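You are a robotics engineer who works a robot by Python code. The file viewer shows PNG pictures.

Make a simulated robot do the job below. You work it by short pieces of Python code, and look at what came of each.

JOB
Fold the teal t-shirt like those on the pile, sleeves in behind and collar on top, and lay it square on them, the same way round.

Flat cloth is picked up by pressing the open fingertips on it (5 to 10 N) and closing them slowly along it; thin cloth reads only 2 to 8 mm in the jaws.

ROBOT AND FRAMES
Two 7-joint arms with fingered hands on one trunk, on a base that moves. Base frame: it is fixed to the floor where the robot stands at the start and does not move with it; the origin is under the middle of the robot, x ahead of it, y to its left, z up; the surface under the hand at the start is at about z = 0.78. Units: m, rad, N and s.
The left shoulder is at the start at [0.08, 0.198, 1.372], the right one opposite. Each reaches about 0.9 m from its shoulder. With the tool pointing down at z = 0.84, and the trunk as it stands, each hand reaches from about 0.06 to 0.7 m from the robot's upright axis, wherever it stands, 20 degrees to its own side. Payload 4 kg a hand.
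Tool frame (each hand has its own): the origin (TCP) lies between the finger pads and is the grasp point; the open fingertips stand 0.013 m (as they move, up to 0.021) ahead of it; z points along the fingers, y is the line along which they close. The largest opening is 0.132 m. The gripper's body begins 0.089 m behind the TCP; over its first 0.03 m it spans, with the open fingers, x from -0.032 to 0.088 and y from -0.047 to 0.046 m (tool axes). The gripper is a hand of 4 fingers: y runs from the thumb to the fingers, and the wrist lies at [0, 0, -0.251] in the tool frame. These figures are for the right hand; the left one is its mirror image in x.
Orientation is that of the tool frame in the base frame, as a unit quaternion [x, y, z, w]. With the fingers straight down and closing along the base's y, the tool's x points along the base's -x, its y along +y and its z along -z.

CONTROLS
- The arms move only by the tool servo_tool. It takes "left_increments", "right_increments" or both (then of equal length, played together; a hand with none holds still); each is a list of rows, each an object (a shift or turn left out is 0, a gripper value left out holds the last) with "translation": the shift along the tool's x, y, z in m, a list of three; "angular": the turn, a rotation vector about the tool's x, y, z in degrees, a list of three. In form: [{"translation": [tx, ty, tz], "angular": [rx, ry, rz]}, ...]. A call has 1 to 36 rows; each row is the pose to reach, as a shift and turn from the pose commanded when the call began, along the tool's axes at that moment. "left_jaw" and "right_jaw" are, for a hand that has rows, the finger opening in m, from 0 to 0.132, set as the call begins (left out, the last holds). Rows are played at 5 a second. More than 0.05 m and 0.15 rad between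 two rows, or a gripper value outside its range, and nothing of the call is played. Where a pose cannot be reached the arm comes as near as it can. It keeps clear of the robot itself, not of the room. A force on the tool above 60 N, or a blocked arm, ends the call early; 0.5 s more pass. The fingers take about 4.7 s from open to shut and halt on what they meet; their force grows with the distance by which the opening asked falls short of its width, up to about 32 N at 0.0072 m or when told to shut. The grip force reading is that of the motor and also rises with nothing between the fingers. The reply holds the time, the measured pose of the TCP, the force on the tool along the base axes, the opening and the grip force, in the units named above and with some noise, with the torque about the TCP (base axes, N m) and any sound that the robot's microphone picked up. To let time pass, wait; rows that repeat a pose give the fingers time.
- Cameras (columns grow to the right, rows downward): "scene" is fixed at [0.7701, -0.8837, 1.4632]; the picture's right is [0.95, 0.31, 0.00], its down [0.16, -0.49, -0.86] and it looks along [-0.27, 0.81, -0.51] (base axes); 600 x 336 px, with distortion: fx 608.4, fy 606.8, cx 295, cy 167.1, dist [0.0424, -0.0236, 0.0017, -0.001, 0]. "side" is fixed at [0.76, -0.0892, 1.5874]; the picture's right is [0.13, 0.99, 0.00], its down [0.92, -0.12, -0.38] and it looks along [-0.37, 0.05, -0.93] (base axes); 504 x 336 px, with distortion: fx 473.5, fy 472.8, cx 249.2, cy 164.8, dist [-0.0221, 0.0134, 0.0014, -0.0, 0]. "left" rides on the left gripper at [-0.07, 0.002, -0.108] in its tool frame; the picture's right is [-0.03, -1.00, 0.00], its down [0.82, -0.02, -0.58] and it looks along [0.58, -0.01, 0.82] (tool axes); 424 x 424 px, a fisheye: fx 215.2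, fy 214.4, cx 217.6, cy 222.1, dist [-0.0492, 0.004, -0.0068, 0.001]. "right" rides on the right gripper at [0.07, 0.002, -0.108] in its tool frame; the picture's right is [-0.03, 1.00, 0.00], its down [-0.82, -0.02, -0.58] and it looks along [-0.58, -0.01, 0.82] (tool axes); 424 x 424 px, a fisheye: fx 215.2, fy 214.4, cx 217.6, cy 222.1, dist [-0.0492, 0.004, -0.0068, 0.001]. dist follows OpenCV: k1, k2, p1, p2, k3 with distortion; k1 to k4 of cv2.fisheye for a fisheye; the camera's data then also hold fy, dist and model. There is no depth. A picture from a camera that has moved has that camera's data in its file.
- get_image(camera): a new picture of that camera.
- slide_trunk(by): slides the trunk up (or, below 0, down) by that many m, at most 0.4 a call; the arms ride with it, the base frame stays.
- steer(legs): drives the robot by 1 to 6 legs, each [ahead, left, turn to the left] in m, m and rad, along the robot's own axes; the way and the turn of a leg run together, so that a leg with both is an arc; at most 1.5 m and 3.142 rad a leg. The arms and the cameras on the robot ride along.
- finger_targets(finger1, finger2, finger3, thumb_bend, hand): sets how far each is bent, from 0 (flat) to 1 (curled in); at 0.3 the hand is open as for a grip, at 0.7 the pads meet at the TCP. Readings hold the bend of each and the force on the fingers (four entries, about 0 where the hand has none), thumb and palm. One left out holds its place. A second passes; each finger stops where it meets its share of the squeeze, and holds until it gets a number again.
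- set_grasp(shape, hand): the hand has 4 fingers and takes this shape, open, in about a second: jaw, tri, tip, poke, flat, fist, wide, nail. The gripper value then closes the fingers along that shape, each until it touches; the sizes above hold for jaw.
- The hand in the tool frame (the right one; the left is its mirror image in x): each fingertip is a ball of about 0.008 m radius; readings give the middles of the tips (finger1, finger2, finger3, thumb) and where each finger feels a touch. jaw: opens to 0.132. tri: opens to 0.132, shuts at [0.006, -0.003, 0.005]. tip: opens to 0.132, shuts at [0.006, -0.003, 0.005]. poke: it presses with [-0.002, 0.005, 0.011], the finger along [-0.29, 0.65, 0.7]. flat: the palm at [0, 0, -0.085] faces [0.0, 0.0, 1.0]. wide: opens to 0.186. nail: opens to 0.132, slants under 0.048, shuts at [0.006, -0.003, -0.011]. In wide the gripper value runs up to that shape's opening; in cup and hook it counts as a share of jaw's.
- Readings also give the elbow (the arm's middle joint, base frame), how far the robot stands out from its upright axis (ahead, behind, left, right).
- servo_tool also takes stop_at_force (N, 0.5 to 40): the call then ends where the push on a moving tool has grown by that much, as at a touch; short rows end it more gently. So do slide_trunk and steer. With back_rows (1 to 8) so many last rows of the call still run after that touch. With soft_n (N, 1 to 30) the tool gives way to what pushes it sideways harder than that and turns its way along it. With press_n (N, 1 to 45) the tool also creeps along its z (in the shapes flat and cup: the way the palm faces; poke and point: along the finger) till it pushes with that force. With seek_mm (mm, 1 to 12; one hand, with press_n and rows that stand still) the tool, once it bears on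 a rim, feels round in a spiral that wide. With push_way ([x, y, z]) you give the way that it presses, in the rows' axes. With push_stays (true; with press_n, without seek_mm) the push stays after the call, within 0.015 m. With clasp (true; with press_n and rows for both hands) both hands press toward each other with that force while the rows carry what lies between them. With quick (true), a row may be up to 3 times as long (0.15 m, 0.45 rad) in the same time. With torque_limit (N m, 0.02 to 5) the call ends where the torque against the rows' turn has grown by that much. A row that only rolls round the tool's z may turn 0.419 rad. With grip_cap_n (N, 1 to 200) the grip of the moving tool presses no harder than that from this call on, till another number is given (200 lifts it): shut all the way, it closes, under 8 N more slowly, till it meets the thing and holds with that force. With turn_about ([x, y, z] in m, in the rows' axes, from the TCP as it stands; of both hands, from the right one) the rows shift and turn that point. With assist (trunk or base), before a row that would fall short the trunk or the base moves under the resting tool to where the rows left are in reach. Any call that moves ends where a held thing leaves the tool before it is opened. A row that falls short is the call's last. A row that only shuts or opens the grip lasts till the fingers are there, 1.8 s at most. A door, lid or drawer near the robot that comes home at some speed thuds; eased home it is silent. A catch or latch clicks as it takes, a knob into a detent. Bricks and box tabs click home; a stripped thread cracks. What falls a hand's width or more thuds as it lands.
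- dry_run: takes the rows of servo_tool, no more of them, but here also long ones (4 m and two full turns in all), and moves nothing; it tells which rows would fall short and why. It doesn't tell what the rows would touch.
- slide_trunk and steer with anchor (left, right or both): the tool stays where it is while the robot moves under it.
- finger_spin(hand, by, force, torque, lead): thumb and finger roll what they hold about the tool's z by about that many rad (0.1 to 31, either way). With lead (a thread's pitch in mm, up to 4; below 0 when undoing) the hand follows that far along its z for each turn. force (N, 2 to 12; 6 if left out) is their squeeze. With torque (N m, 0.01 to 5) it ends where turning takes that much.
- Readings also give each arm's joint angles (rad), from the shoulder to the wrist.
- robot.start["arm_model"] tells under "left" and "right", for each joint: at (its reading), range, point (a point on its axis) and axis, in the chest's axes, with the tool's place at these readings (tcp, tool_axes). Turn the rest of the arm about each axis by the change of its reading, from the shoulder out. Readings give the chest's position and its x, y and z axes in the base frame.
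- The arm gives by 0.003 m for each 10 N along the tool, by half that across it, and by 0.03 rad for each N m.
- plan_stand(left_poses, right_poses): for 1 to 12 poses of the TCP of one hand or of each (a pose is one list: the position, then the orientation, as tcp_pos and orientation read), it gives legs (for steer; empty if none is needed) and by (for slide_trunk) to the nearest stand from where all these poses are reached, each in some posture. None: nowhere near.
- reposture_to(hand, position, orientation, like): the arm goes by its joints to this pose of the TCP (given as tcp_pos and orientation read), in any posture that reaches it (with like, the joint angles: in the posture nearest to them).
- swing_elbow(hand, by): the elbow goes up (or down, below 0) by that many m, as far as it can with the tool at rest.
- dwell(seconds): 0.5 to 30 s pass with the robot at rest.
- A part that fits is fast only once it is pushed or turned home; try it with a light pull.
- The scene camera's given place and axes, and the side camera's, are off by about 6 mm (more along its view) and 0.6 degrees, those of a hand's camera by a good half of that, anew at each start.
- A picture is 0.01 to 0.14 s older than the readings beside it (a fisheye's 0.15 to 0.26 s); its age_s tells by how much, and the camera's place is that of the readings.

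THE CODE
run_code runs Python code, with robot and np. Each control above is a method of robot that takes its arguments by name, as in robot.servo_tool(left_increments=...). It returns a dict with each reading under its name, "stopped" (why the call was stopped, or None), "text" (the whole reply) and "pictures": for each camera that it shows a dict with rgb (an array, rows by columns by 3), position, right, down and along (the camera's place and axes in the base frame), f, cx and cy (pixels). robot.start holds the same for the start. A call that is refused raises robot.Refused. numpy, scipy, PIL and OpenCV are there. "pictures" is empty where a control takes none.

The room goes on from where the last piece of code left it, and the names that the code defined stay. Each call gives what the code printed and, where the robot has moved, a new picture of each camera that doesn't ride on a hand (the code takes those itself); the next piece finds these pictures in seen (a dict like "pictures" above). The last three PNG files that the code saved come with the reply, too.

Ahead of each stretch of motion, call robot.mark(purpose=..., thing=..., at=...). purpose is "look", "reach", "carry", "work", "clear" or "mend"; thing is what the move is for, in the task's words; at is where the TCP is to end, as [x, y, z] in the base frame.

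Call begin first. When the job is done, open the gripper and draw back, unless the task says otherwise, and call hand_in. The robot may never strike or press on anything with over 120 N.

Request:
begin()

```text
The code runs in /workdir/runs/start0.
clock: 0.0
left_tcp_pos: [0.3716, 0.1133, 1.0188]
left_orientation: [0.0, 1.0, 0.0, -0.001]
left_force: [0.0, 0.0, 0.0]
left_torque: [0.0, 0.0, 0.0]
left_finger_gap: 0.1319
left_gripper_force: 0.1
left_shape: jaw
left_bend: [0.3, 0.3, 0.3, 0.3]
left_finger forces: [0.0, 0.0, 0.0, 0.0, 0.0, 0.0]
left_fingertips: [[-0.0187, 0.0743, 0.0058], [0.0176, 0.0735, 0.0048], [0.0179, -0.0748, 0.0047], [-0.0184, -0.0738, 0.0051]]
left_joint angles: [-0.281, -0.859, 1.614, 1.285, 1.918, 2.782, -2.512]
left_elbow: [0.094, 0.194, 1.165]
right_tcp_pos: [0.3541, -0.1599, 1.0307]
right_orientation: [0.0, 1.0, 0.0, 0.0]
right_force: [0.0, 0.0, 0.0]
right_torque: [0.0, 0.0, 0.0]
right_finger_gap: 0.1319
right_gripper_force: 0.0
right_shape: jaw
right_bend: [0.3, 0.3, 0.3, 0.3]
right_finger forces: [0.0, 0.0, 0.1, 0.0, 0.1, 0.0]
right_fingertips: [[0.0184, 0.0742, 0.0047], [-0.0179, 0.0735, 0.0049], [-0.0181, -0.0736, 0.0049], [0.0184, -0.0734, 0.0049]]
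right_joint angles: [-0.138, -1.004, 1.66, 1.405, 1.847, 2.861, 0.414]
right_elbow: [0.07, -0.199, 1.171]
trunk travel left (down, up): [-0.782, 0.058]
robot x, y, heading: [-0.0002, -0.0017, -0.005]
stands out: [0.47, 0.28, 0.3, 0.28]
chest position: [0.0012, -0.0001, 1.372]
chest axes: [[1.0, 0.0, -0.0009], [0.0, 1.0, 0.0001], [0.0009, -0.0001, 1.0]]
at 0 s; pictures: scene, side
```

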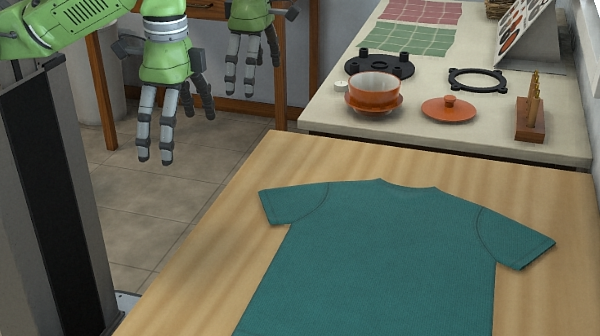

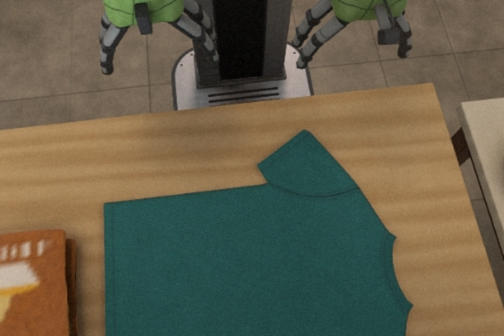

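```python
from PIL import Image
import cv2, json
print(robot.start.keys())
P={}
for c in ['scene','side','left','right']:
    r=robot.get_image(camera=c)
    p=r['pictures'][c]; P[c]=p
    print(c,{k:v for k,v in p.items() if k!='rgb'})
    Image.fromarray(p['rgb']).resize((p['rgb'].shape[1]*2,p['rgb'].shape[0]*2),Image.LANCZOS).save(f'{c}0.png')
print(robot.start['arm_model'])
```

```text
dict_keys(['stopped', 'text', 'clock', 'left_tcp_pos', 'left_orientation', 'left_force', 'left_torque', 'left_finger_gap', 'left_gripper_force', 'left_shape', 'left_bend', 'left_finger forces', 'left_fingertips', 'left_joint angles', 'left_elbow', 'right_tcp_pos', 'right_orientation', 'right_force', 'right_torque', 'right_finger_gap', 'right_gripper_force', 'right_shape', 'right_bend', 'right_finger forces', 'right_fingertips', 'right_joint angles', 'right_elbow', 'trunk travel left (down, up)', 'robot x, y, heading', 'stands out', 'chest position', 'chest axes', 'pictures', 'arm_model'])
scene {'position': array([ 0.7701, -0.8837,  1.4632]), 'right': array([0.9496, 0.3135, 0.    ]), 'down': array([ 0.1614, -0.489 , -0.8572]), 'along': array([-0.2687,  0.814 , -0.5149]), 'f': 608.4, 'cx': 295.0, 'cy': 167.1, 'fy': 606.8, 'dist': array([ 0.0424, -0.0236,  0.0017, -0.001 ,  0.    ]), 'model': 'radial', 'age_s': 0.1}
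side {'position': array([ 0.76  , -0.0892,  1.5874]), 'right': array([0.1311, 0.9914, 0.    ]), 'down': array([ 0.9184, -0.1215, -0.3767]), 'along': array([-0.3734,  0.0494, -0.9264]), 'f': 473.5, 'cx': 249.2, 'cy': 164.8, 'fy': 472.8, 'dist': array([-0.0221,  0.0134,  0.0014, -0.    ,  0.    ]), 'model': 'radial', 'age_s': 0.091}
left {'position': array([0.4409, 0.1146, 1.1287]), 'right': array([ 2.470e-02, -9.997e-01, -9.000e-04]), 'down': array([-0.8168, -0.0206,  0.5765]), 'along': array([-0.5763, -0.0135, -0.8171]), 'f': 215.2, 'cx': 217.6, 'cy': 222.1, 'fy': 214.4, 'dist': array([-0.0492,  0.004 , -0.0068,  0.001 ]), 'model': 'fisheye', 'age_s': 0.174}
right {'position': array([ 0.2838, -0.1581,  1.1394]), 'right': array([2.700e-02, 9.997e-01, 7.000e-04]), 'down': array([ 0.8148, -0.0225,  0.5792]), 'along': array([ 0.5791, -0.0151, -0.8152]), 'f': 215.2, 'cx': 217.6, 'cy': 222.1, 'fy': 214.4, 'dist': array([-0.0492,  0.004 , -0.0068,  0.001 ]), 'model': 'fisheye', 'age_s': 0.194}
{'left': {'at': [-0.28187, -0.85923, 1.61478, 1.28404, 1.91847, 2.78258, -2.51135], 'range': [[-1.8675, 1.8675], [-1.15192, 2.16421], [-0.45379, 1.65806], [0.03491, 2.56563], [-2.86234, 2.86234], [-2.86234, 2.86234], [-3.00197, 3.00197]], 'point': [[0.0787, 0.1977, 0.1002], [0.0788, 0.1977, 0.0002], [-0.0433, 0.233, -0.1096], [0.0926, 0.1937, -0.207], [0.1919, 0.1649, -0.195], [0.3696, 0.1135, -0.1011], [0.3697, 0.1135, -0.1711]], 'axis': [[-0.0009, 0.0001, 1.0], [-0.2781, -0.9606, -0.0002], [-0.2781, -0.9606, -0.0002], [-0.2781, -0.9606, -0.0002], [-0.8566, 0.248, -0.4525], [-0.7003, 0.5098, 0.4997], [-0.0008, -0.0002, 1.0]], 'slides': [False, False, False, False, False, False, False], 'tcp': [0.3698, 0.1135, -0.3524], 'tool_axes': [[-1.0, -0.0007, -0.0008], [-0.0007, 1.0, 0.0002], [0.0008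, 0.0002, -1.0]]}, 'right': {'at': [-0.13718, -1.00287, 1.65928, 1.40429, 1.84691, 2.8599, 0.41364], 'range': [[-1.8675, 1.8675], [-1.15192, 2.16421], [-0.45379, 1.65806], [0.03491, 2.56563], [-2.86234, 2.86234], [-2.86234, 2.86234], [-3.00197, 3.00197]], 'point': [[0.0787, -0.1974, 0.1003], [0.0788, -0.1974, 0.0002], [-0.0614, -0.2168, -0.0902], [0.0685, -0.1989, -0.2012], [0.1707, -0.1848, -0.1869], [0.3519, -0.1597, -0.0891], [0.352, -0.1597, -0.1591]], 'axis': [[0.0009, -0.0001, -1.0], [0.1368, -0.9906, 0.0002], [0.1368, -0.9906, 0.0002], [0.1368, -0.9906, 0.0002], [0.8737, 0.1207, 0.4713], [0.7937, 0.3478, -0.4991], [0.0014, -0.0001, -1.0]], 'slides': [False, False, False, False, False, False, False], 'tcp': [0.3523, -0.1597, -0.3405], 'tool_axes': [[-1.0, 0.0003, -0.0014], [0.0003, 1.0, -0.0002], [0.0014, -0.0001, -1.0]]}}
at 0 s; pictures: side0.png, left0.png, right0.png
```

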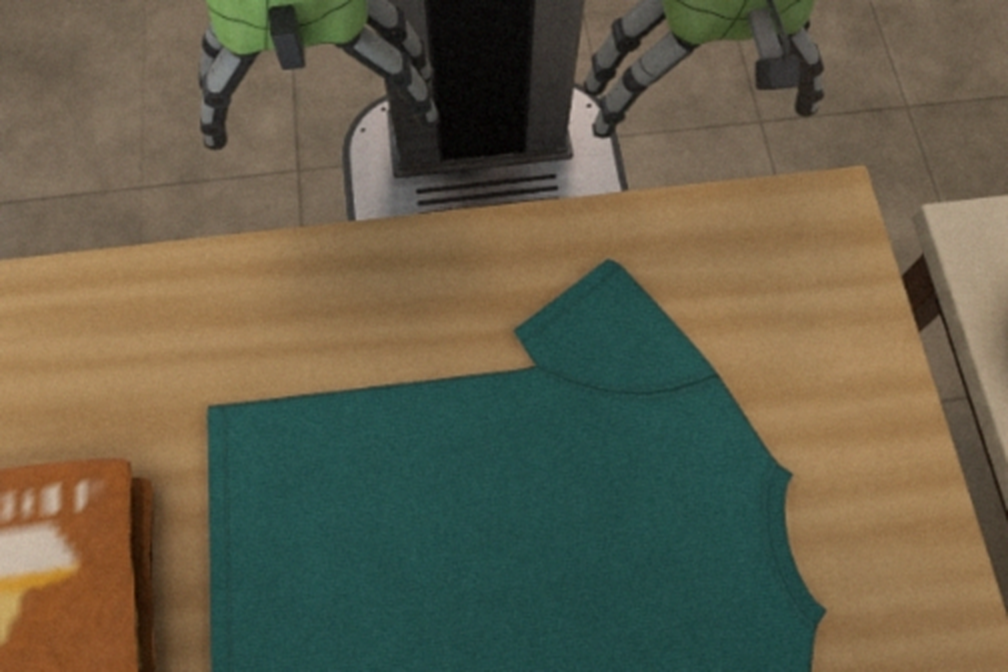

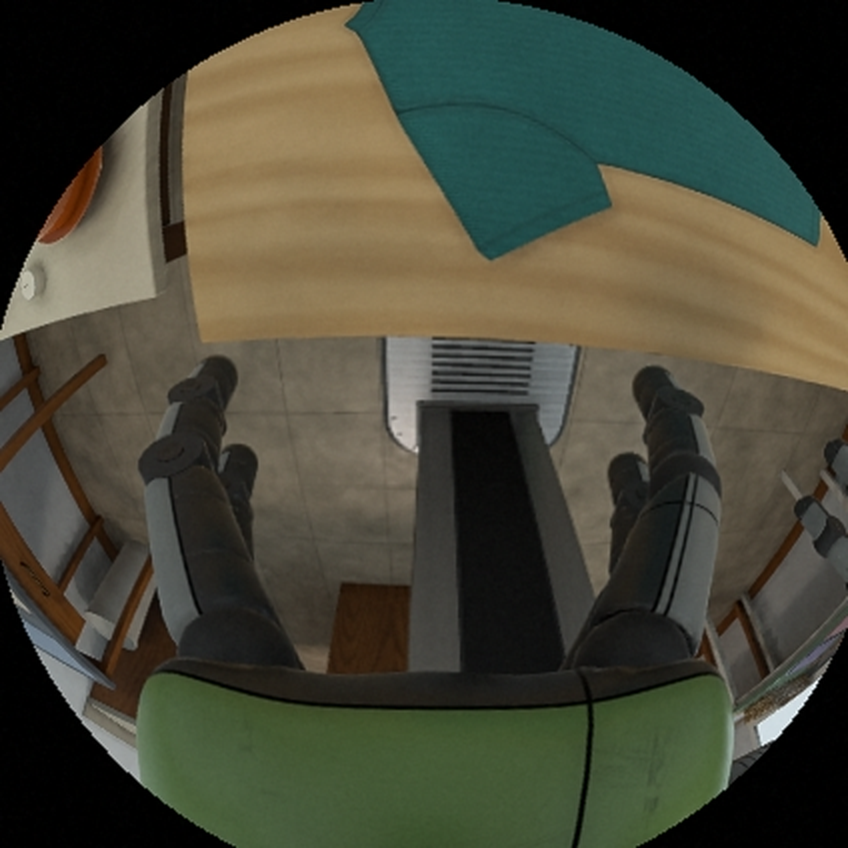

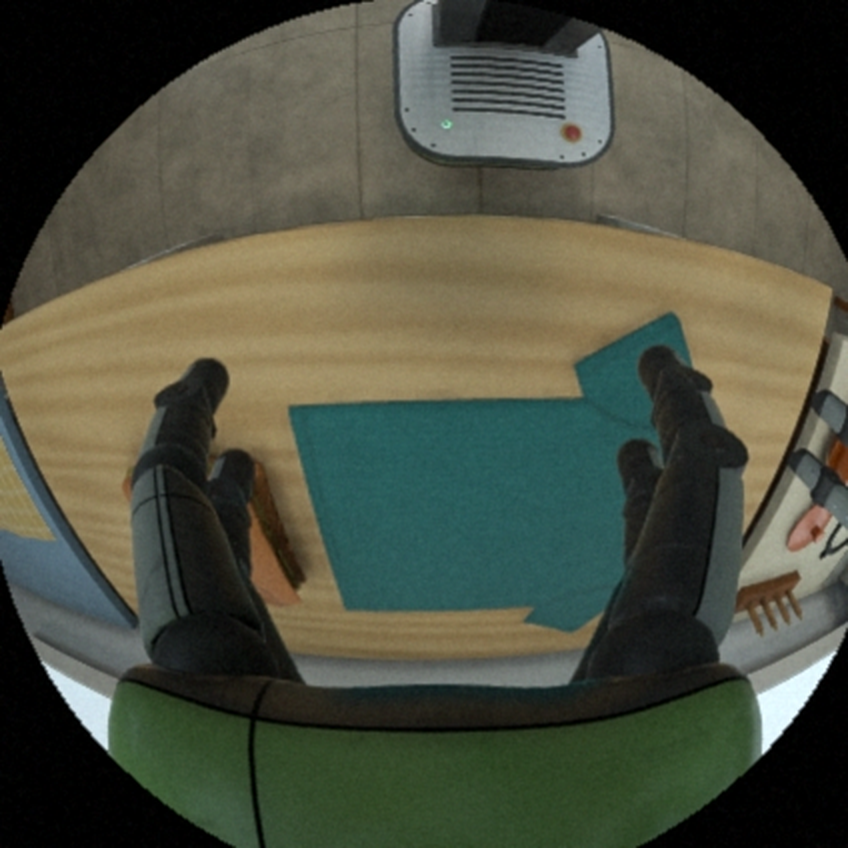

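```python
from scipy.spatial.transform import Rotation as Rot
def project(p,X):
    X=np.asarray(X,float); d=X-p['position']
    x=d@p['right']; y=d@p['down']; z=d@p['along']
    k=p['dist']
    if p['model']=='fisheye':
        r=np.hypot(x,y); th=np.arctan2(r,z)
        td=th*(1+k[0]*th**2+k[1]*th**4+k[2]*th**6+k[3]*th**8)
        s=td/np.maximum(r,1e-9); u=x*s; v=y*s
        bad=th>1.3
    else:
        a=x/z;b=y/z;r2=a*a+b*b
        rad=1+k[0]*r2+k[1]*r2**2+k[4]*r2**3
        u=a*rad+2*k[2]*a*b+k[3]*(r2+2*a*a); v=b*rad+k[2]*(r2+2*b*b)+2*k[3]*a*b
        bad=(z<=0)|(r2>1)
    U=p['cx']+p['f']*u; V=p['cy']+p['fy']*v
    return np.stack([np.where(bad,-1e3,U),np.where(bad,-1e3,V)],-1)
def ray(p,u,v):
    K=np.array([[p['f'],0,p['cx']],[0,p['fy'],p['cy']],[0,0,1.]])
    pt=np.array([[[u,v]]],float)
    if p['model']=='fisheye': a,b=cv2.fisheye.undistortPoints(pt,K,np.array(p['dist'],float))[0,0]
    else: a,b=cv2.undistortPoints(pt,K,np.array(p['dist'],float))[0,0]
    d=a*p['right']+b*p['down']+p['along']; return d/np.linalg.norm(d)
def hit(p,u,v,z=0.78):
    d=ray(p,u,v); return p['position']+d*(z-p['position'][2])/d[2]
def ortho(p,z=0.78,xr=(0.2,1.15),yr=(-0.9,0.5),res=0.00125,grid=True):
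    # picture: up = +x, left = +y
    xs=np.arange(xr[1],xr[0],-res); ys=np.arange(yr[1],yr[0],-res)
    Y,X=np.meshgrid(ys,xs); W=np.stack([X,Y,np.full_like(X,z)],-1)
    uv=project(p,W).astype(np.float32)
    im=cv2.remap(p['rgb'],uv[...,0],uv[...,1],cv2.INTER_CUBIC)
    im=np.ascontiguousarray(im)
    if grid:
        ov=im.copy()
        for x in np.arange(np.ceil(xr[0]*10)/10,xr[1]+1e-6,0.1):
            r=int(round((xr[1]-x)/res)); cv2.line(ov,(0,r),(im.shape[1],r),(255,255,255),1); cv2.putText(im,f'{x:.1f}',(2,r-3),0,0.45,(255,255,0),1);cv2.putText(ov,f'{x:.1f}',(2,r-3),0,0.45,(255,255,0),1)
        for y in np.arange(np.ceil(yr[0]*10)/10,yr[1]+1e-6,0.1):
            c=int(round((yr[1]-y)/res)); cv2.line(ov,(c,0),(c,im.shape[0]),(255,255,255),1); cv2.putText(im,f'{y:.1f}',(c+2,12),0,0.45,(255,255,0),1);cv2.putText(ov,f'{y:.1f}',(c+2,12),0,0.45,(255,255,0),1)
        im=cv2.addWeighted(im,0.7,ov,0.3,0)
    return im
def save(im,n): Image.fromarray(im).save(n)
for c in ['scene','side','right']:
    save(ortho(P[c]),f'o_{c}.png')
```

```text
at 0 s; pictures: o_scene.png, o_side.png, o_right.png
```

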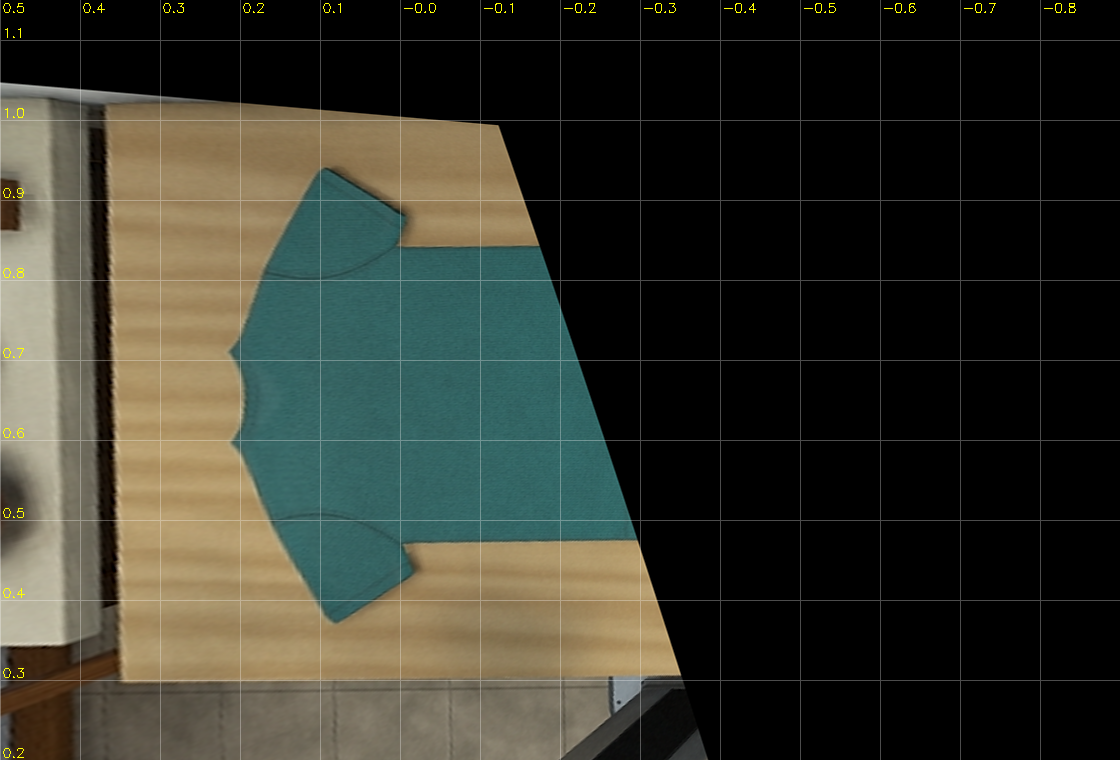

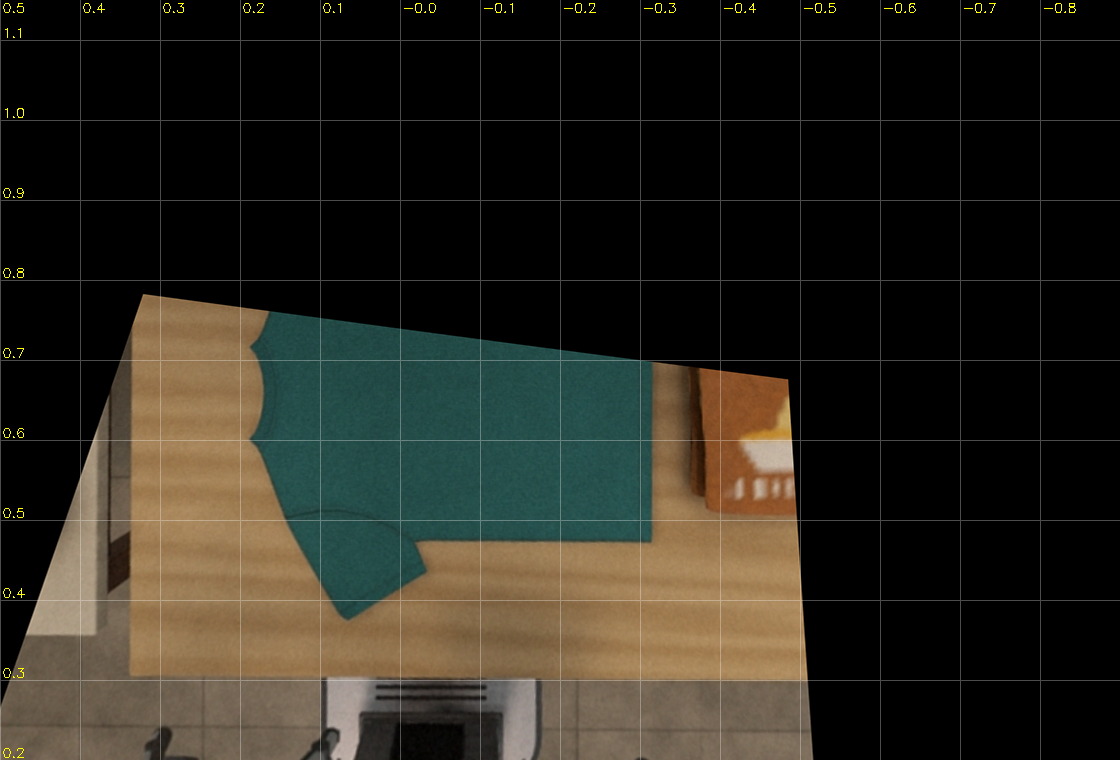

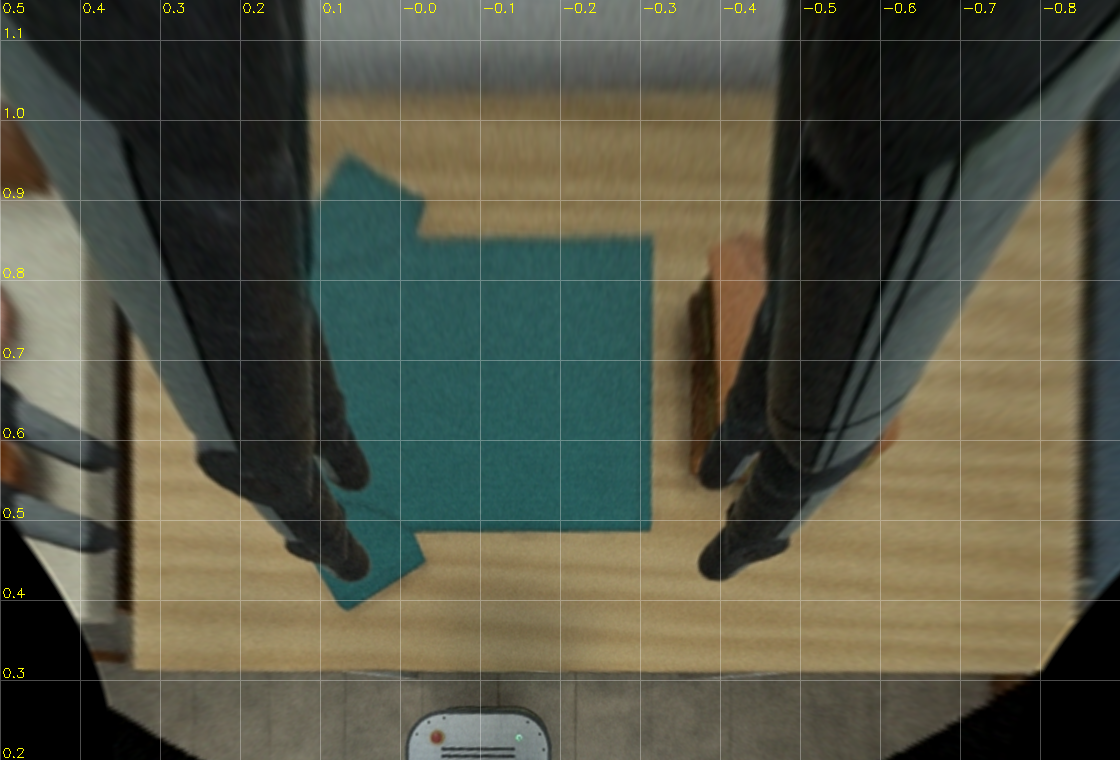

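```python
def tri(obs):
    A=np.zeros((3,3));b=np.zeros(3)
    for p,u,v in obs:
        d=ray(p,u,v);M=np.eye(3)-np.outer(d,d);A+=M;b+=M@p['position']
    X=np.linalg.solve(A,b)
    return X,[np.round(project(p,X)-[u,v],1) for p,u,v in obs]
# column foot corners
print(tri([(P['left'],418/2,403/2),(P['side'],570/2,157/2)]))
print(tri([(P['left'],537/2,405/2),(P['side'],395/2,177/2)]))
# near sleeve tip, armpit, hem corner, table corner
print('sleeve tip',tri([(P['left'],490/2,259/2),(P['side'],610/2,260/2),(P['right'],674/2,312/2),(P['scene'],258.5,191)]))
print('hem',tri([(P['left'],817/2,245/2),(P['side'],208/2,407/2),(P['right'],289/2,406/2)]))
print('table corner',tri([(P['left'],202/2,341/2),(P['side'],864/2,166/2),(P['right'],832/2,288/2),(P['scene'],270,130)]))
for z in (0.15,0.2,0.25,0.3): print(z,hit(P['right'],510/2,165/2,z))
qd=[0,1,0,0]
for xl,xr in [(0.91,0.83),(0.88,0.83),(0.84,0.83)]:
    print(xl,robot.plan_stand(left_poses=[[xl,0.05,0.79]+qd,[0.6,0.05,0.8]+qd],right_poses=[[xr,-0.28,0.79]+qd,[0.68,-0.28,0.8]+qd]))
im=P['side']['rgb'][210:336,0:110]
save(cv2.resize(im,None,fx=6,fy=6,interpolation=cv2.INTER_CUBIC),'a.png')
im=P['right']['rgb'][200:320,50:170]
save(cv2.resize(im,None,fx=6,fy=6,interpolation=cv2.INTER_CUBIC),'b.png')
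save(cv2.resize(P['scene']['rgb'],None,fx=2,fy=2,interpolation=cv2.INTER_CUBIC),'c.png')
```

```text
(array([-0.07343227,  0.14282418,  0.2355758 ]), [array([0.2, 0.7]), array([0.5, 1.1])])
(array([-0.07586275, -0.14988535,  0.22777575]), [array([0.2, 1.1]), array([0.5, 1.6])])
sleeve tip (array([0.38203454, 0.067018  , 0.79008475]), [array([2.1, 0. ]), array([ 0.4, -0.2]), array([ 1.3, -1.2]), array([1.5, 0.6])])
hem (array([ 0.47985033, -0.30749746,  0.78811966]), [array([1.2, 0.4]), array([1.8, 1.1]), array([-0.4, -1.4])])
table corner (array([0.31098717, 0.33210714, 0.78543657]), [array([0.6, 1.1]), array([-1.1,  0.3]), array([ 1.1, -0.5]), array([2.2, 0.7])])
0.15 [0.23360248 0.00894919 0.15      ]
0.2 [0.23613924 0.00050725 0.2       ]
0.25 [ 0.23867601 -0.0079347   0.25      ]
0.3 [ 0.24121277 -0.01637664  0.3       ]
0.91 {'stopped': None, 'text': 'legs: [[0.3, -0.075, 0.0], [0.0, 0.0, -0.262]]\nby: -0.2', 'legs': [[0.3, -0.075, 0.0], [0.0, 0.0, -0.262]], 'by': -0.2, 'pictures': {}}
0.88 {'stopped': None, 'text': 'legs: [[0.3, -0.15, 0.0]]\nby: -0.2', 'legs': [[0.3, -0.15, 0.0]], 'by': -0.2, 'pictures': {}}
0.84 {'stopped': None, 'text': 'legs: [[0.3, -0.075, 0.0]]\nby: -0.1', 'legs': [[0.3, -0.075, 0.0]], 'by': -0.1, 'pictures': {}}
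at 0 s; pictures: scene, side, a.png, b.png, c.png
```

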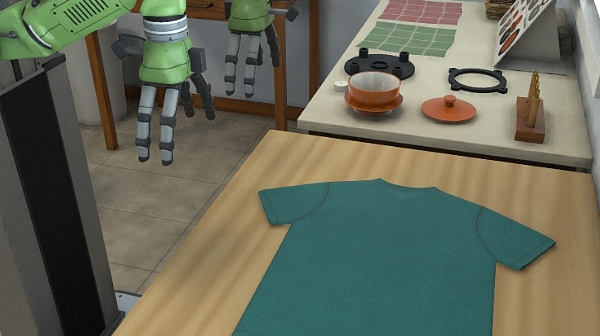

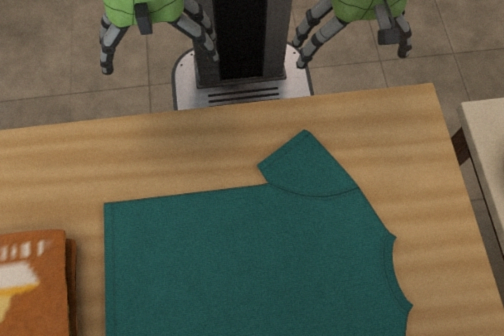

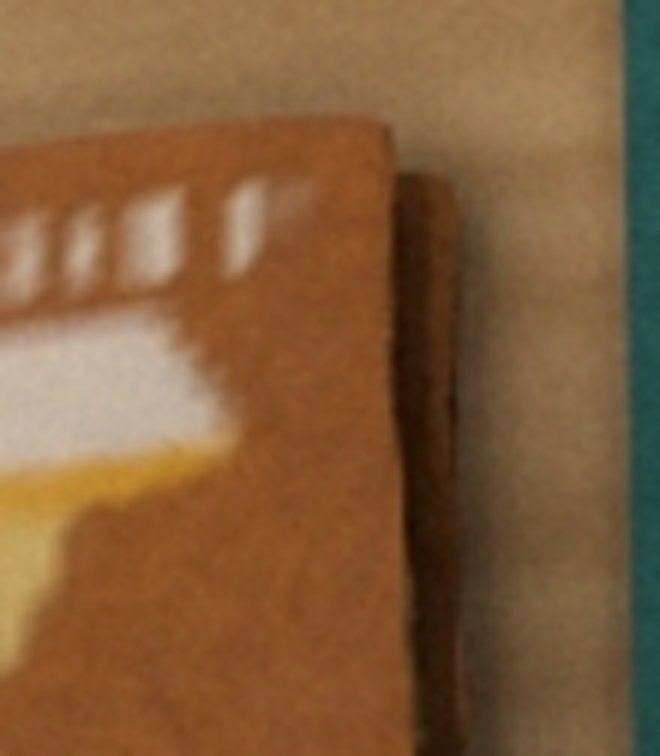

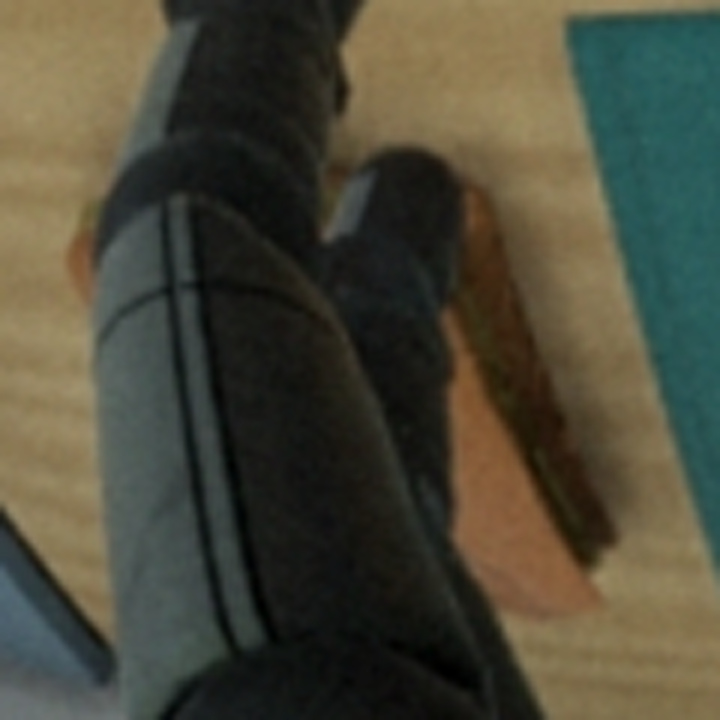

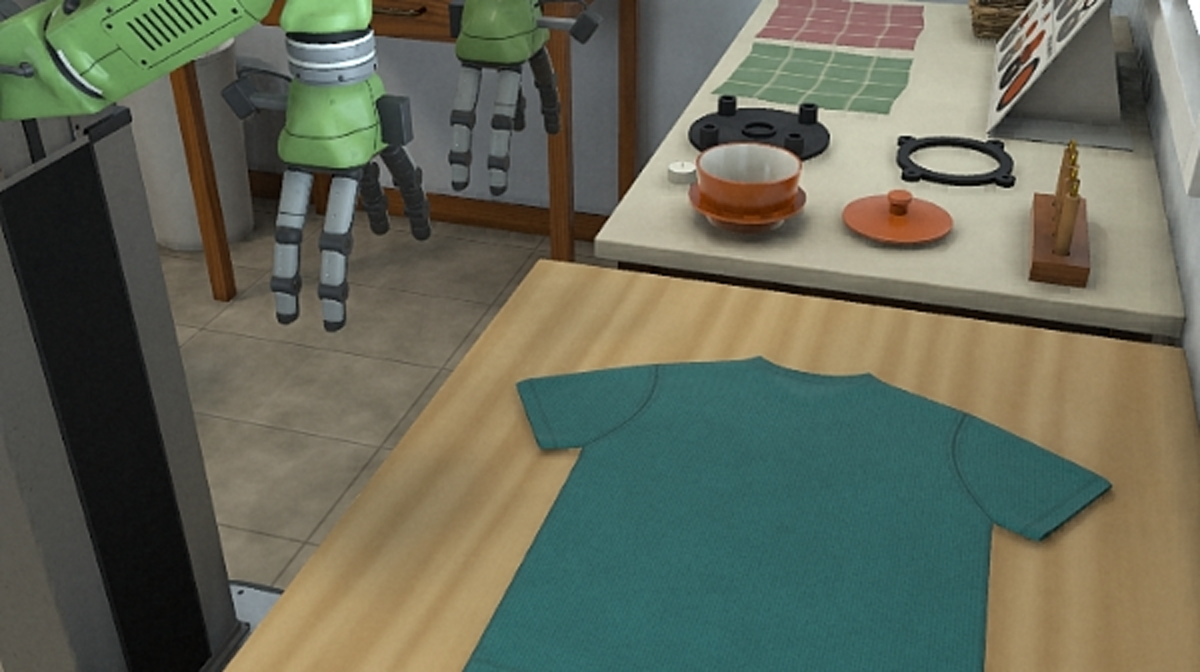

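```python
from scipy.optimize import least_squares
AM=robot.start['arm_model']
def fk(h,q):
    m=AM[h]; R=np.eye(3); t=np.zeros(3); pts=[]
    for i in range(7):
        a=np.array(m['axis'][i]);a=a/np.linalg.norm(a);p=np.array(m['point'][i])
        pts.append(R@p+t)
        Ri=Rot.from_rotvec(a*(q[i]-m['at'][i])).as_matrix(); ti=p-Ri@p
        t=R@ti+t; R=R@Ri
    return R@np.array(m['tcp'])+t, R@np.array(m['tool_axes']).T, np.array(pts)
R0=Rot.from_quat([0,1,0,0])
def ori(yaw=0,tx=0,ty=0):
    # yaw about vertical (deg), then lean: the fingers point toward +x by tx deg, toward +y by ty deg
    v=np.array([np.radians(ty),-np.radians(tx),0.])
    return Rot.from_rotvec(v)*Rot.from_euler('z',yaw,degrees=True)*R0
def ik(h,pos,R,stand,q0=None):
    bx,by,hd,cz=stand; Rb=Rot.from_euler('z',hd,degrees=True)
    p=Rb.inv().apply(np.array(pos)-[bx,by,cz]); Rr=(Rb.inv()*R).as_matrix()
    rg=np.array(AM[h]['range']); q0=np.array(AM[h]['at'] if q0 is None else q0)
    q0=np.clip(q0,rg[:,0]+0.021,rg[:,1]-0.021)
    def f(q):
        a,b,_=fk(h,q)
        return np.r_[a-p,0.2*Rot.from_matrix(b@Rr.T).as_rotvec(),0.0008*(q-q0)]
    s=least_squares(f,q0,bounds=(rg[:,0]+0.02,rg[:,1]-0.02))
    pts=Rb.apply(fk(h,s.x)[2])+[bx,by,cz]
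    return s.x,np.linalg.norm(s.fun[:6]),pts
np.set_printoptions(precision=3,suppress=True,linewidth=160)
print(ori(0,20,0).apply([0,0,1]),ori(0,0,20).apply([0,0,1]))
for z in (0.2,0.23): print(hit(P['right'],395/2,80/2,z),hit(P['right'],612/2,80/2,z))
for px in [(598,216),(640,224),(680,236),(220,237),(175,250),(130,266)]:
    print(px,hit(P['right'],px[0]/2,px[1]/2,0.0))
for stand in [(0.12,-0.12,0,1.372),(0.15,-0.12,0,1.3),(0.2,-0.12,0,1.372),(0.28,-0.12,0,1.372),(0.28,-0.12,0,1.25),(0.28,-0.12,0,1.17)]:
    print(stand)
    for h,pos,R in [('left',(0.41,0.05,0.795),ori(90)),('left',(0.72,0.05,0.81),ori(90,-25)),('left',(0.90,0.05,0.795),ori(90)),('left',(0.60,0.05,0.81),ori(90,30)),
                    ('right',(0.51,-0.28,0.795),ori(-90)),('right',(0.63,-0.28,0.81),ori(-90,-25)),('right',(0.81,-0.28,0.795),ori(-90)),('right',(0.51,-0.28,0.795),ori(90))]:
        q,e,pts=ik(h,pos,R,stand); print('  ',h,pos,round(e,4),q,'elb',pts[2],pts[3])
```

```text
[ 0.342  0.    -0.94 ] [ 0.     0.342 -0.94 ]
[ 0.023 -0.233  0.2  ] [-0.024  0.24   0.2  ]
[ 0.031 -0.231  0.23 ] [-0.014  0.227  0.23 ]
(598, 216) [0.349 0.279 0.   ]
(640, 224) [ 0.354  0.412 -0.   ]
(680, 236) [0.367 0.554 0.   ]
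(220, 237) [ 0.355 -0.768  0.   ]
(175, 250) [ 0.359 -0.936  0.   ]
(130, 266) [ 0.364 -1.137  0.   ]
(0.12, -0.12, 0, 1.372)
   left (0.41, 0.05, 0.795) 0.0 [-0.13  -0.87   0.882  1.513  2.557  1.847 -0.455] elb [0.072 0.094 1.264] [0.109 0.089 1.096]
   left (0.72, 0.05, 0.81) 0.0404 [-0.044  1.072 -0.211  0.329  2.61   1.773 -0.509] elb [0.346 0.071 1.292] [0.497 0.064 1.21 ]
   left (0.9, 0.05, 0.795) 0.0887 [-0.043  1.076 -0.211  0.336  2.842  1.063 -0.236] elb [0.347 0.071 1.293] [0.498 0.065 1.211]
   left (0.6, 0.05, 0.81) 0.0 [-0.1   -0.616  0.828  1.309  2.761  1.176 -0.204] elb [0.102 0.087 1.235] [0.173 0.08  1.078]
   right (0.51, -0.28, 0.795) 0.0 [-0.12  -0.499  0.824  1.261  2.514  1.935  2.633] elb [ 0.119 -0.327  1.225] [ 0.206 -0.317  1.077]
   right (0.63, -0.28, 0.81) 0.0001 [-0.07   0.692  0.121  0.488  2.421  2.158  2.459] elb [ 0.306 -0.31   1.243] [ 0.452 -0.3    1.154]
   right (0.81, -0.28, 0.795) 0.0319 [-0.061  1.058 -0.211  0.329  2.795  1.251  2.856] elb [ 0.345 -0.308  1.29 ] [ 0.495 -0.299  1.206]
   right (0.51, -0.28, 0.795) 0.0 [-0.12  -0.606  1.062  1.059  2.564  1.834 -0.458] elb [ 0.104 -0.329  1.234] [ 0.209 -0.316  1.099]
(0.15, -0.12, 0, 1.3)
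   left (0.41, 0.05, 0.795) 0.0 [-0.151 -0.986  0.868  1.838  2.405  2.133 -0.585] elb [0.09  0.099 1.207] [0.106 0.096 1.036]
   left (0.72, 0.05, 0.81) 0.0038 [-0.046  1.15  -0.204  0.331  2.444  2.1   -0.672] elb [0.382 0.071 1.232] [0.539 0.063 1.163]
   left (0.9, 0.05, 0.795) 0.0473 [-0.041  1.18  -0.211  0.329  2.768  1.33  -0.333] elb [0.384 0.071 1.236] [0.543 0.065 1.171]
   left (0.6, 0.05, 0.81) 0.0 [-0.112 -0.778  0.909  1.586  2.677  1.417 -0.286] elb [0.112 0.091 1.18 ] [0.169 0.084 1.019]
   right (0.51, -0.28, 0.795) 0.0 [-0.133 -0.623  0.873  1.556  2.319  2.273  2.451] elb [ 0.132 -0.33   1.164] [ 0.208 -0.32   1.01 ]
   right (0.63, -0.28, 0.81) 0.0 [-0.074  0.309  0.555  0.757  1.899  2.842  1.947] elb [ 0.28  -0.314  1.14 ] [ 0.43  -0.303  1.058]
   right (0.81, -0.28, 0.795) 0.0001 [-0.064  0.85   0.114  0.47   2.614  1.724  2.678] elb [ 0.355 -0.309  1.189] [ 0.513 -0.299  1.123]
   right (0.51, -0.28, 0.795) 0.0 [-0.132 -0.847  1.272  1.248  2.447  2.061 -0.563] elb [ 0.104 -0.334  1.189] [ 0.205 -0.321  1.051]
(0.2, -0.12, 0, 1.372)
   left (0.41, 0.05, 0.795) 0.0 [-0.208 -1.11   0.826  1.709  2.619  1.713 -0.316] elb [0.132 0.109 1.297] [0.12  0.111 1.126]
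   left (0.72, 0.05, 0.81) 0.0001 [-0.05   0.817  0.013  0.41   2.466  2.065 -0.649] elb [0.401 0.071 1.257] [0.549 0.064 1.171]
   left (0.9, 0.05, 0.795) 0.0378 [-0.044  1.06  -0.211  0.329  2.802  1.23  -0.295] elb [0.425 0.071 1.29 ] [0.575 0.064 1.207]
   left (0.6, 0.05, 0.81) 0.0 [-0.14  -0.879  0.826  1.519  2.755  1.111 -0.129] elb [0.151 0.096 1.265] [0.178 0.092 1.095]
   right (0.51, -0.28, 0.795) 0.0 [-0.161 -0.782  0.854  1.479  2.539  1.884  2.7  ] elb [ 0.162 -0.336  1.253] [ 0.209 -0.329  1.088]
   right (0.63, -0.28, 0.81) 0.0 [-0.082  0.157  0.496  0.848  2.182  2.516  2.232] elb [ 0.305 -0.315  1.206] [ 0.435 -0.305  1.095]
   right (0.81, -0.28, 0.795) 0.0 [-0.07   0.593  0.227  0.541  2.655  1.628  2.725] elb [ 0.372 -0.311  1.233] [ 0.52  -0.3    1.145]
   right (0.51, -0.28, 0.795) 0.0 [-0.161 -0.916  1.106  1.283  2.59   1.776 -0.391] elb [ 0.147 -0.339  1.27 ] [ 0.214 -0.328  1.112]
(0.28, -0.12, 0, 1.372)
   left (0.41, 0.05, 0.795) 0.0001 [-0.495 -1.132  0.437  2.043  2.662  1.612  0.015] elb [0.225 0.15  1.301] [0.155 0.188 1.148]
   left (0.72, 0.05, 0.81) 0.0 [-0.059  0.188  0.516  0.771  2.211  2.464 -0.895] elb [0.39  0.076 1.207] [0.526 0.068 1.103]
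   left (0.9, 0.05, 0.795) 0.0 [-0.051  0.681  0.16   0.479  2.676  1.574 -0.414] elb [0.465 0.072 1.242] [0.614 0.065 1.157]
   left (0.6, 0.05, 0.81) 0.0 [-0.235 -1.088  0.735  1.722  2.719  1.009  0.035] elb [0.214 0.112 1.294] [0.191 0.118 1.124]
   right (0.51, -0.28, 0.795) 0.0 [-0.243 -1.037  0.829  1.67   2.597  1.763  2.84 ] elb [ 0.219 -0.352  1.287] [ 0.219 -0.352  1.115]
   right (0.63, -0.28, 0.81) 0.0 [-0.099 -0.177  0.609  1.152  2.023  2.718  2.087] elb [ 0.329 -0.32   1.207] [ 0.432 -0.31   1.069]
   right (0.81, -0.28, 0.795) 0.0 [-0.083  0.095  0.585  0.842  2.559  1.843  2.642] elb [ 0.375 -0.316  1.205] [ 0.508 -0.305  1.097]
   right (0.51, -0.28, 0.795) 0.0 [-0.243 -1.131  0.988  1.557  2.625  1.698 -0.274] elb [ 0.211 -0.354  1.301] [ 0.223 -0.351  1.129]
(0.28, -0.12, 0, 1.25)
   left (0.41, 0.05, 0.795) 0.0001 [-0.495 -1.132  0.32   2.53   2.407  2.13  -0.24 ] elb [0.225 0.15  1.179] [0.14  0.196 1.037]
   left (0.72, 0.05, 0.81) 0.0 [-0.059 -0.051  1.271  0.4    1.892  2.842 -1.212] elb [0.35  0.078 1.082] [0.52  0.068 1.059]
   left (0.9, 0.05, 0.795) 0.0 [-0.051  0.457  0.536  0.721  2.411  2.124 -0.68 ] elb [0.433 0.074 1.1  ] [0.593 0.066 1.038]
   left (0.6, 0.05, 0.81) 0.0 [-0.235 -1.125  0.698  2.172  2.595  1.468 -0.179] elb [0.211 0.113 1.178] [0.176 0.121 1.01 ]
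   right (0.51, -0.28, 0.795) 0.0 [-0.243 -0.974  0.726  2.14   2.212  2.427  2.455] elb [ 0.224 -0.351  1.156] [ 0.218 -0.352  0.984]
   right (0.63, -0.28, 0.81) 0.0 [-0.099 -0.576  1.632  0.564  1.911  2.842  1.975] elb [ 0.268 -0.326  1.109] [ 0.431 -0.31   1.058]
   right (0.81, -0.28, 0.795) 0.0 [-0.083  0.038  0.748  1.089  2.236  2.394  2.319] elb [ 0.365 -0.317  1.082] [ 0.509 -0.305  0.989]
   right (0.51, -0.28, 0.795) 0.0 [-0.243 -1.127  0.931  2.014  2.305  2.294 -0.594] elb [ 0.212 -0.354  1.178] [ 0.214 -0.353  1.006]
(0.28, -0.12, 0, 1.17)
   left (0.41, 0.05, 0.795) 0.022 [-0.496 -1.132  0.596  2.546  1.864  2.842 -0.782] elb [0.225 0.15  1.099] [0.177 0.176 0.936]
   left (0.72, 0.05, 0.81) 0.0129 [-0.059 -0.042  1.638  0.055  1.893  2.842 -1.21 ] elb [0.352 0.078 1.002] [0.519 0.068 1.043]
   left (0.9, 0.05, 0.795) 0.0 [-0.051  0.474  0.623  0.82   2.174  2.477 -0.916] elb [0.435 0.074 1.021] [0.601 0.065 0.976]
   left (0.6, 0.05, 0.81) 0.0 [-0.235 -1.046  0.706  2.401  2.424  1.882 -0.395] elb [0.217 0.111 1.086] [0.196 0.117 0.916]
   right (0.51, -0.28, 0.795) 0.0045 [-0.243 -1.132  1.03   2.176  1.864  2.842  2.107] elb [ 0.211 -0.354  1.099] [ 0.23  -0.35   0.928]
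   right (0.63, -0.28, 0.81) 0.0601 [-0.099 -0.801  1.638  1.007  1.92   2.842  1.99 ] elb [ 0.239 -0.329  1.053] [ 0.387 -0.315  0.968]
   right (0.81, -0.28, 0.795) 0.0 [-0.083  0.045  0.917  1.094  1.864  2.842  1.946] elb [ 0.366 -0.317  1.002] [ 0.524 -0.304  0.936]
   right (0.51, -0.28, 0.795) 0.0045 [-0.242 -1.132  1.03   2.175  1.864  2.842 -1.036] elb [ 0.211 -0.354  1.099] [ 0.23  -0.349  0.928]
at 0 s; pictures: none, as the robot has not moved
```

```python
S={}
def upd(r):
    S.update({k:v for k,v in r.items() if k not in('pictures',)}); return r
upd(robot.start)
def show(r=None):
    r=r or S
    print('t',r['clock'],'stopped',r['stopped'],'base',r['robot x, y, heading'],'chest',r['chest position'])
    for h in('left','right'):
        R=Rot.from_quat(r[h+'_orientation'])
        print(' ',h,np.round(r[h+'_tcp_pos'],4),'z',R.apply([0,0,1]),'y',R.apply([0,1,0]),'F',r[h+'_force'],'gap',r[h+'_finger_gap'],'gf',r[h+'_gripper_force'],'ff',r[h+'_finger forces'],'q',r[h+'_joint angles'])
def pic(c,name=None,s=2):
    p=robot.get_image(camera=c)['pictures'][c]
    if name: save(cv2.resize(p['rgb'],None,fx=s,fy=s,interpolation=cv2.INTER_CUBIC),name)
    return p
robot.mark(purpose='reach',thing='far side of the teal t-shirt',at=[0.614,-0.28,1.03])
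r=upd(robot.steer(legs=[[0.26,-0.117,0.005]]))
print(r['text'])
pr1=pic('right','r.png'); pl1=pic('left','l.png')
```

```text
clock: 2.7
left_tcp_pos: [0.6332, -0.0021, 1.0186]
left_orientation: [-0.003, 1.0, 0.001, -0.002]
left_force: [0.1, 0.2, -0.1]
left_torque: [-0.08, -0.03, 0.09]
left_finger_gap: 0.1319
left_gripper_force: 0.0
left_shape: jaw
left_bend: [0.3, 0.3, 0.3, 0.3]
left_finger forces: [0.0, 0.0, 0.0, 0.1, 0.0, 0.0]
left_fingertips: [[-0.0187, 0.0743, 0.0058], [0.0176, 0.0735, 0.0048], [0.0179, -0.0748, 0.0047], [-0.0184, -0.0738, 0.0051]]
left_joint angles: [-0.281, -0.86, 1.618, 1.281, 1.918, 2.784, -2.512]
left_elbow: [0.354, 0.077, 1.165]
right_tcp_pos: [0.6175, -0.2756, 1.03]
right_orientation: [-0.004, 1.0, 0.0, -0.001]
right_force: [-1.8, -0.2, 0.1]
right_torque: [0.03, -0.34, -0.02]
right_finger_gap: 0.1319
right_gripper_force: 0.0
right_shape: jaw
right_bend: [0.3, 0.3, 0.3, 0.3]
right_finger forces: [0.1, 0.0, 0.1, 0.1, 0.0, 0.0]
right_fingertips: [[0.0184, 0.0742, 0.0047], [-0.0179, 0.0735, 0.0049], [-0.0181, -0.0736, 0.0049], [0.0184, -0.0734, 0.0049]]
right_joint angles: [-0.136, -1.004, 1.658, 1.403, 1.847, 2.861, 0.414]
right_elbow: [0.332, -0.316, 1.171]
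trunk travel left (down, up): [-0.782, 0.058]
robot x, y, heading: [0.261, -0.1161, 0.006]
stands out: [0.47, 0.28, 0.3, 0.28]
chest position: [0.2638, -0.1182, 1.372]
chest axes: [[1.0, 0.0068, -0.0017], [-0.0068, 1.0, 0.0005], [0.0017, -0.0005, 1.0]]
at 3 s; pictures: scene, side, r.png, l.png
```

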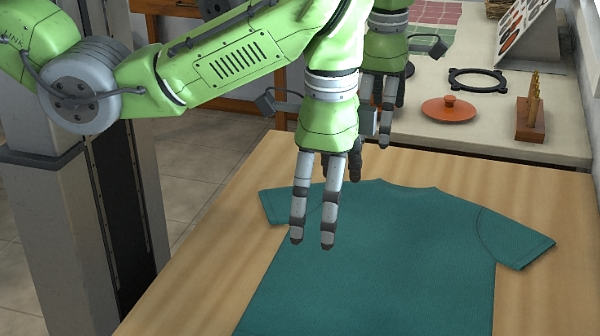

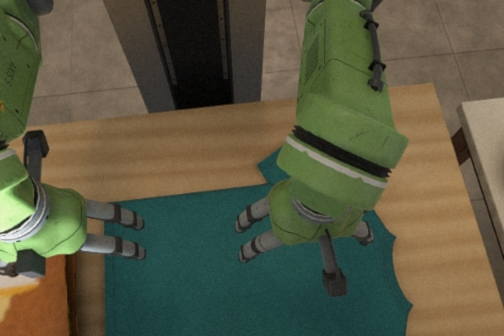

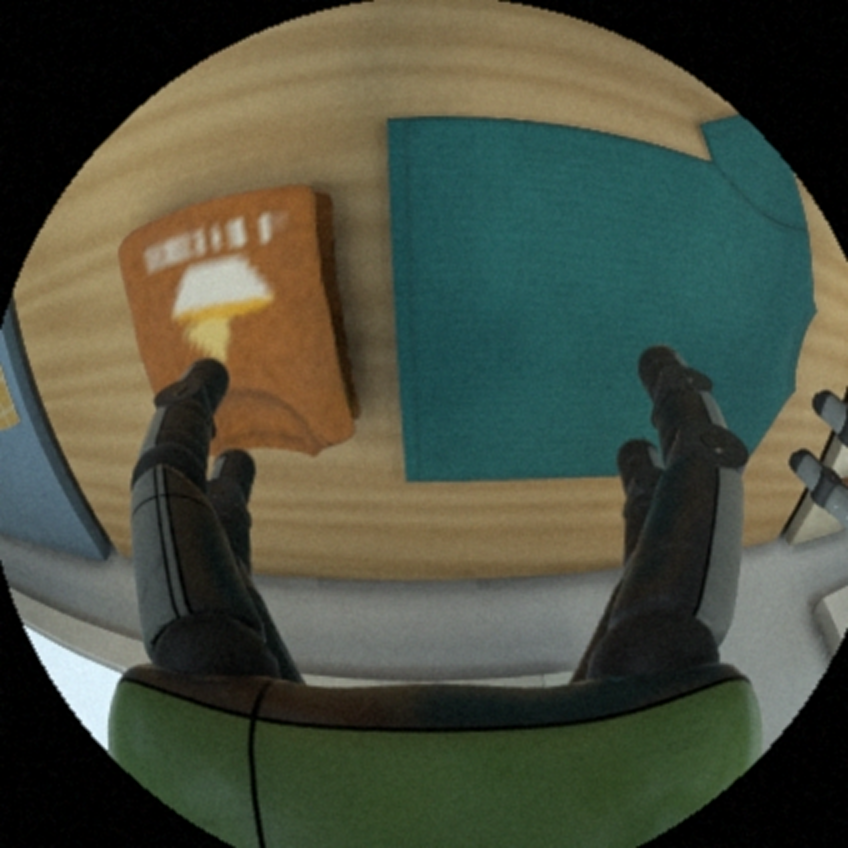

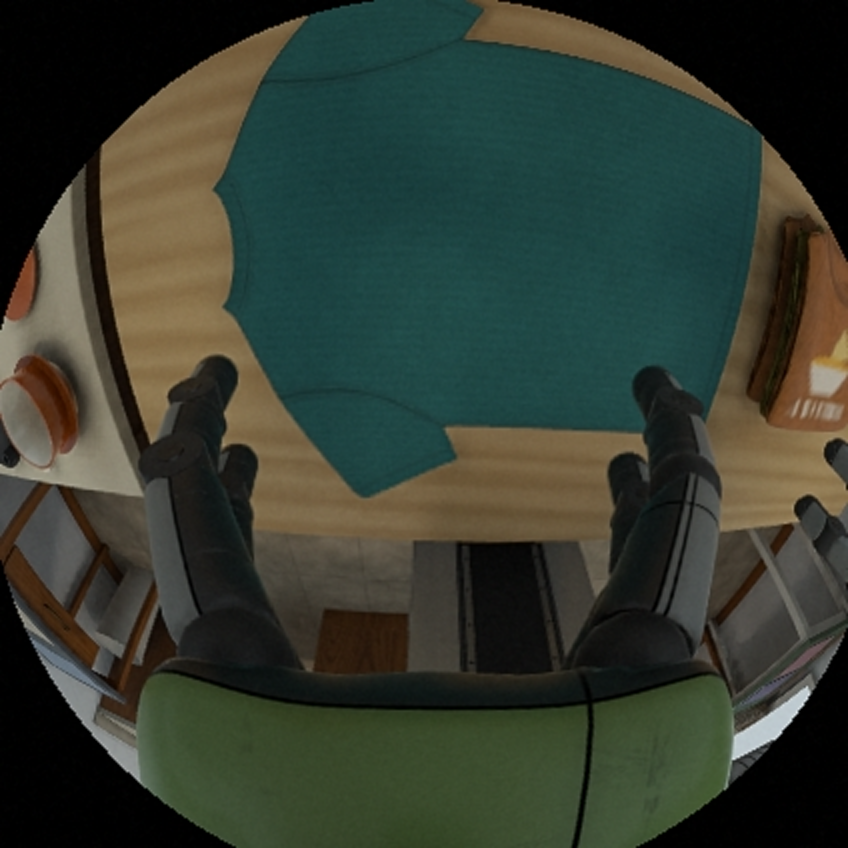

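```python
def ncc_height(pa,pb,xr,yr,zs):
    out=[]
    for z in zs:
        a=ortho(pa,z,xr,yr,0.001,False).astype(float).mean(2); b=ortho(pb,z,xr,yr,0.001,False).astype(float).mean(2)
        a-=a.mean();b-=b.mean(); out.append((round(z,3),round((a*b).sum()/np.sqrt((a*a).sum()*(b*b).sum()),3)))
    return out
print(ncc_height(pr1,pl1,(0.53,0.66),(-0.50,-0.40),np.arange(0.80,0.89,0.005)))
print(ncc_height(pr1,P['side'],(0.53,0.64),(-0.46,-0.40),np.arange(0.80,0.89,0.005)))
print('collar tip', tri([(pr1,316/2,456/2),(P['right'],285/2,603/2)]))
print('corner', tri([(pr1,353/2,432/2),(P['right'],300/2,599/2),(pl1,812/2,232/2)]))
print('near corner', tri([(pr1,312/2,187/2),(P['side'],129/2,461/2),(pl1,769/2,424/2)]))
kw=dict(xr=(0.4,0.95),yr=(-0.7,-0.25),res=0.001)
save(np.hstack([ortho(pr1,0.84,**kw),ortho(pl1,0.84,**kw),ortho(P['side'],0.84,**kw)]),'a.png')
kw=dict(xr=(0.3,1.0),yr=(-0.4,0.3),res=0.001)
save(np.hstack([ortho(pr1,0.785,**kw),ortho(pl1,0.785,**kw)]),'b.png')
save(cv2.resize(pl1['rgb'][95:230,360:424],None,fx=7,fy=7,interpolation=cv2.INTER_CUBIC),'c.png')
```

```text
[(np.float64(0.8), np.float64(0.291)), (np.float64(0.805), np.float64(0.319)), (np.float64(0.81), np.float64(0.364)), (np.float64(0.815), np.float64(0.377)), (np.float64(0.82), np.float64(0.389)), (np.float64(0.825), np.float64(0.446)), (np.float64(0.83), np.float64(0.505)), (np.float64(0.835), np.float64(0.502)), (np.float64(0.84), np.float64(0.461)), (np.float64(0.845), np.float64(0.408)), (np.float64(0.85), np.float64(0.341)), (np.float64(0.855), np.float64(0.266)), (np.float64(0.86), np.float64(0.224)), (np.float64(0.865), np.float64(0.213)), (np.float64(0.87), np.float64(0.234)), (np.float64(0.875), np.float64(0.269)), (np.float64(0.88), np.float64(0.314)), (np.float64(0.885), np.float64(0.361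))]
[(np.float64(0.8), np.float64(0.126)), (np.float64(0.805), np.float64(0.169)), (np.float64(0.81), np.float64(0.225)), (np.float64(0.815), np.float64(0.289)), (np.float64(0.82), np.float64(0.361)), (np.float64(0.825), np.float64(0.438)), (np.float64(0.83), np.float64(0.522)), (np.float64(0.835), np.float64(0.61)), (np.float64(0.84), np.float64(0.683)), (np.float64(0.845), np.float64(0.649)), (np.float64(0.85), np.float64(0.562)), (np.float64(0.855), np.float64(0.483)), (np.float64(0.86), np.float64(0.419)), (np.float64(0.865), np.float64(0.365)), (np.float64(0.87), np.float64(0.323)), (np.float64(0.875), np.float64(0.296)), (np.float64(0.88), np.float64(0.285)), (np.float64(0.885), np.float64(0.297))]
collar tip (array([ 0.787, -0.391,  0.818]), [array([1.4, 0.4]), array([-0.9, -0.2])])
corner (array([ 0.748, -0.349,  0.834]), [array([-0.1, -0.2]), array([ 0.3, -0.2]), array([0.4, 0. ])])
near corner (array([ 0.537, -0.358,  0.84 ]), [array([-0.1, -3. ]), array([1.6, 1.9]), array([ 1.2, -0.3])])
at 3 s; pictures: a.png, b.png, c.png
```

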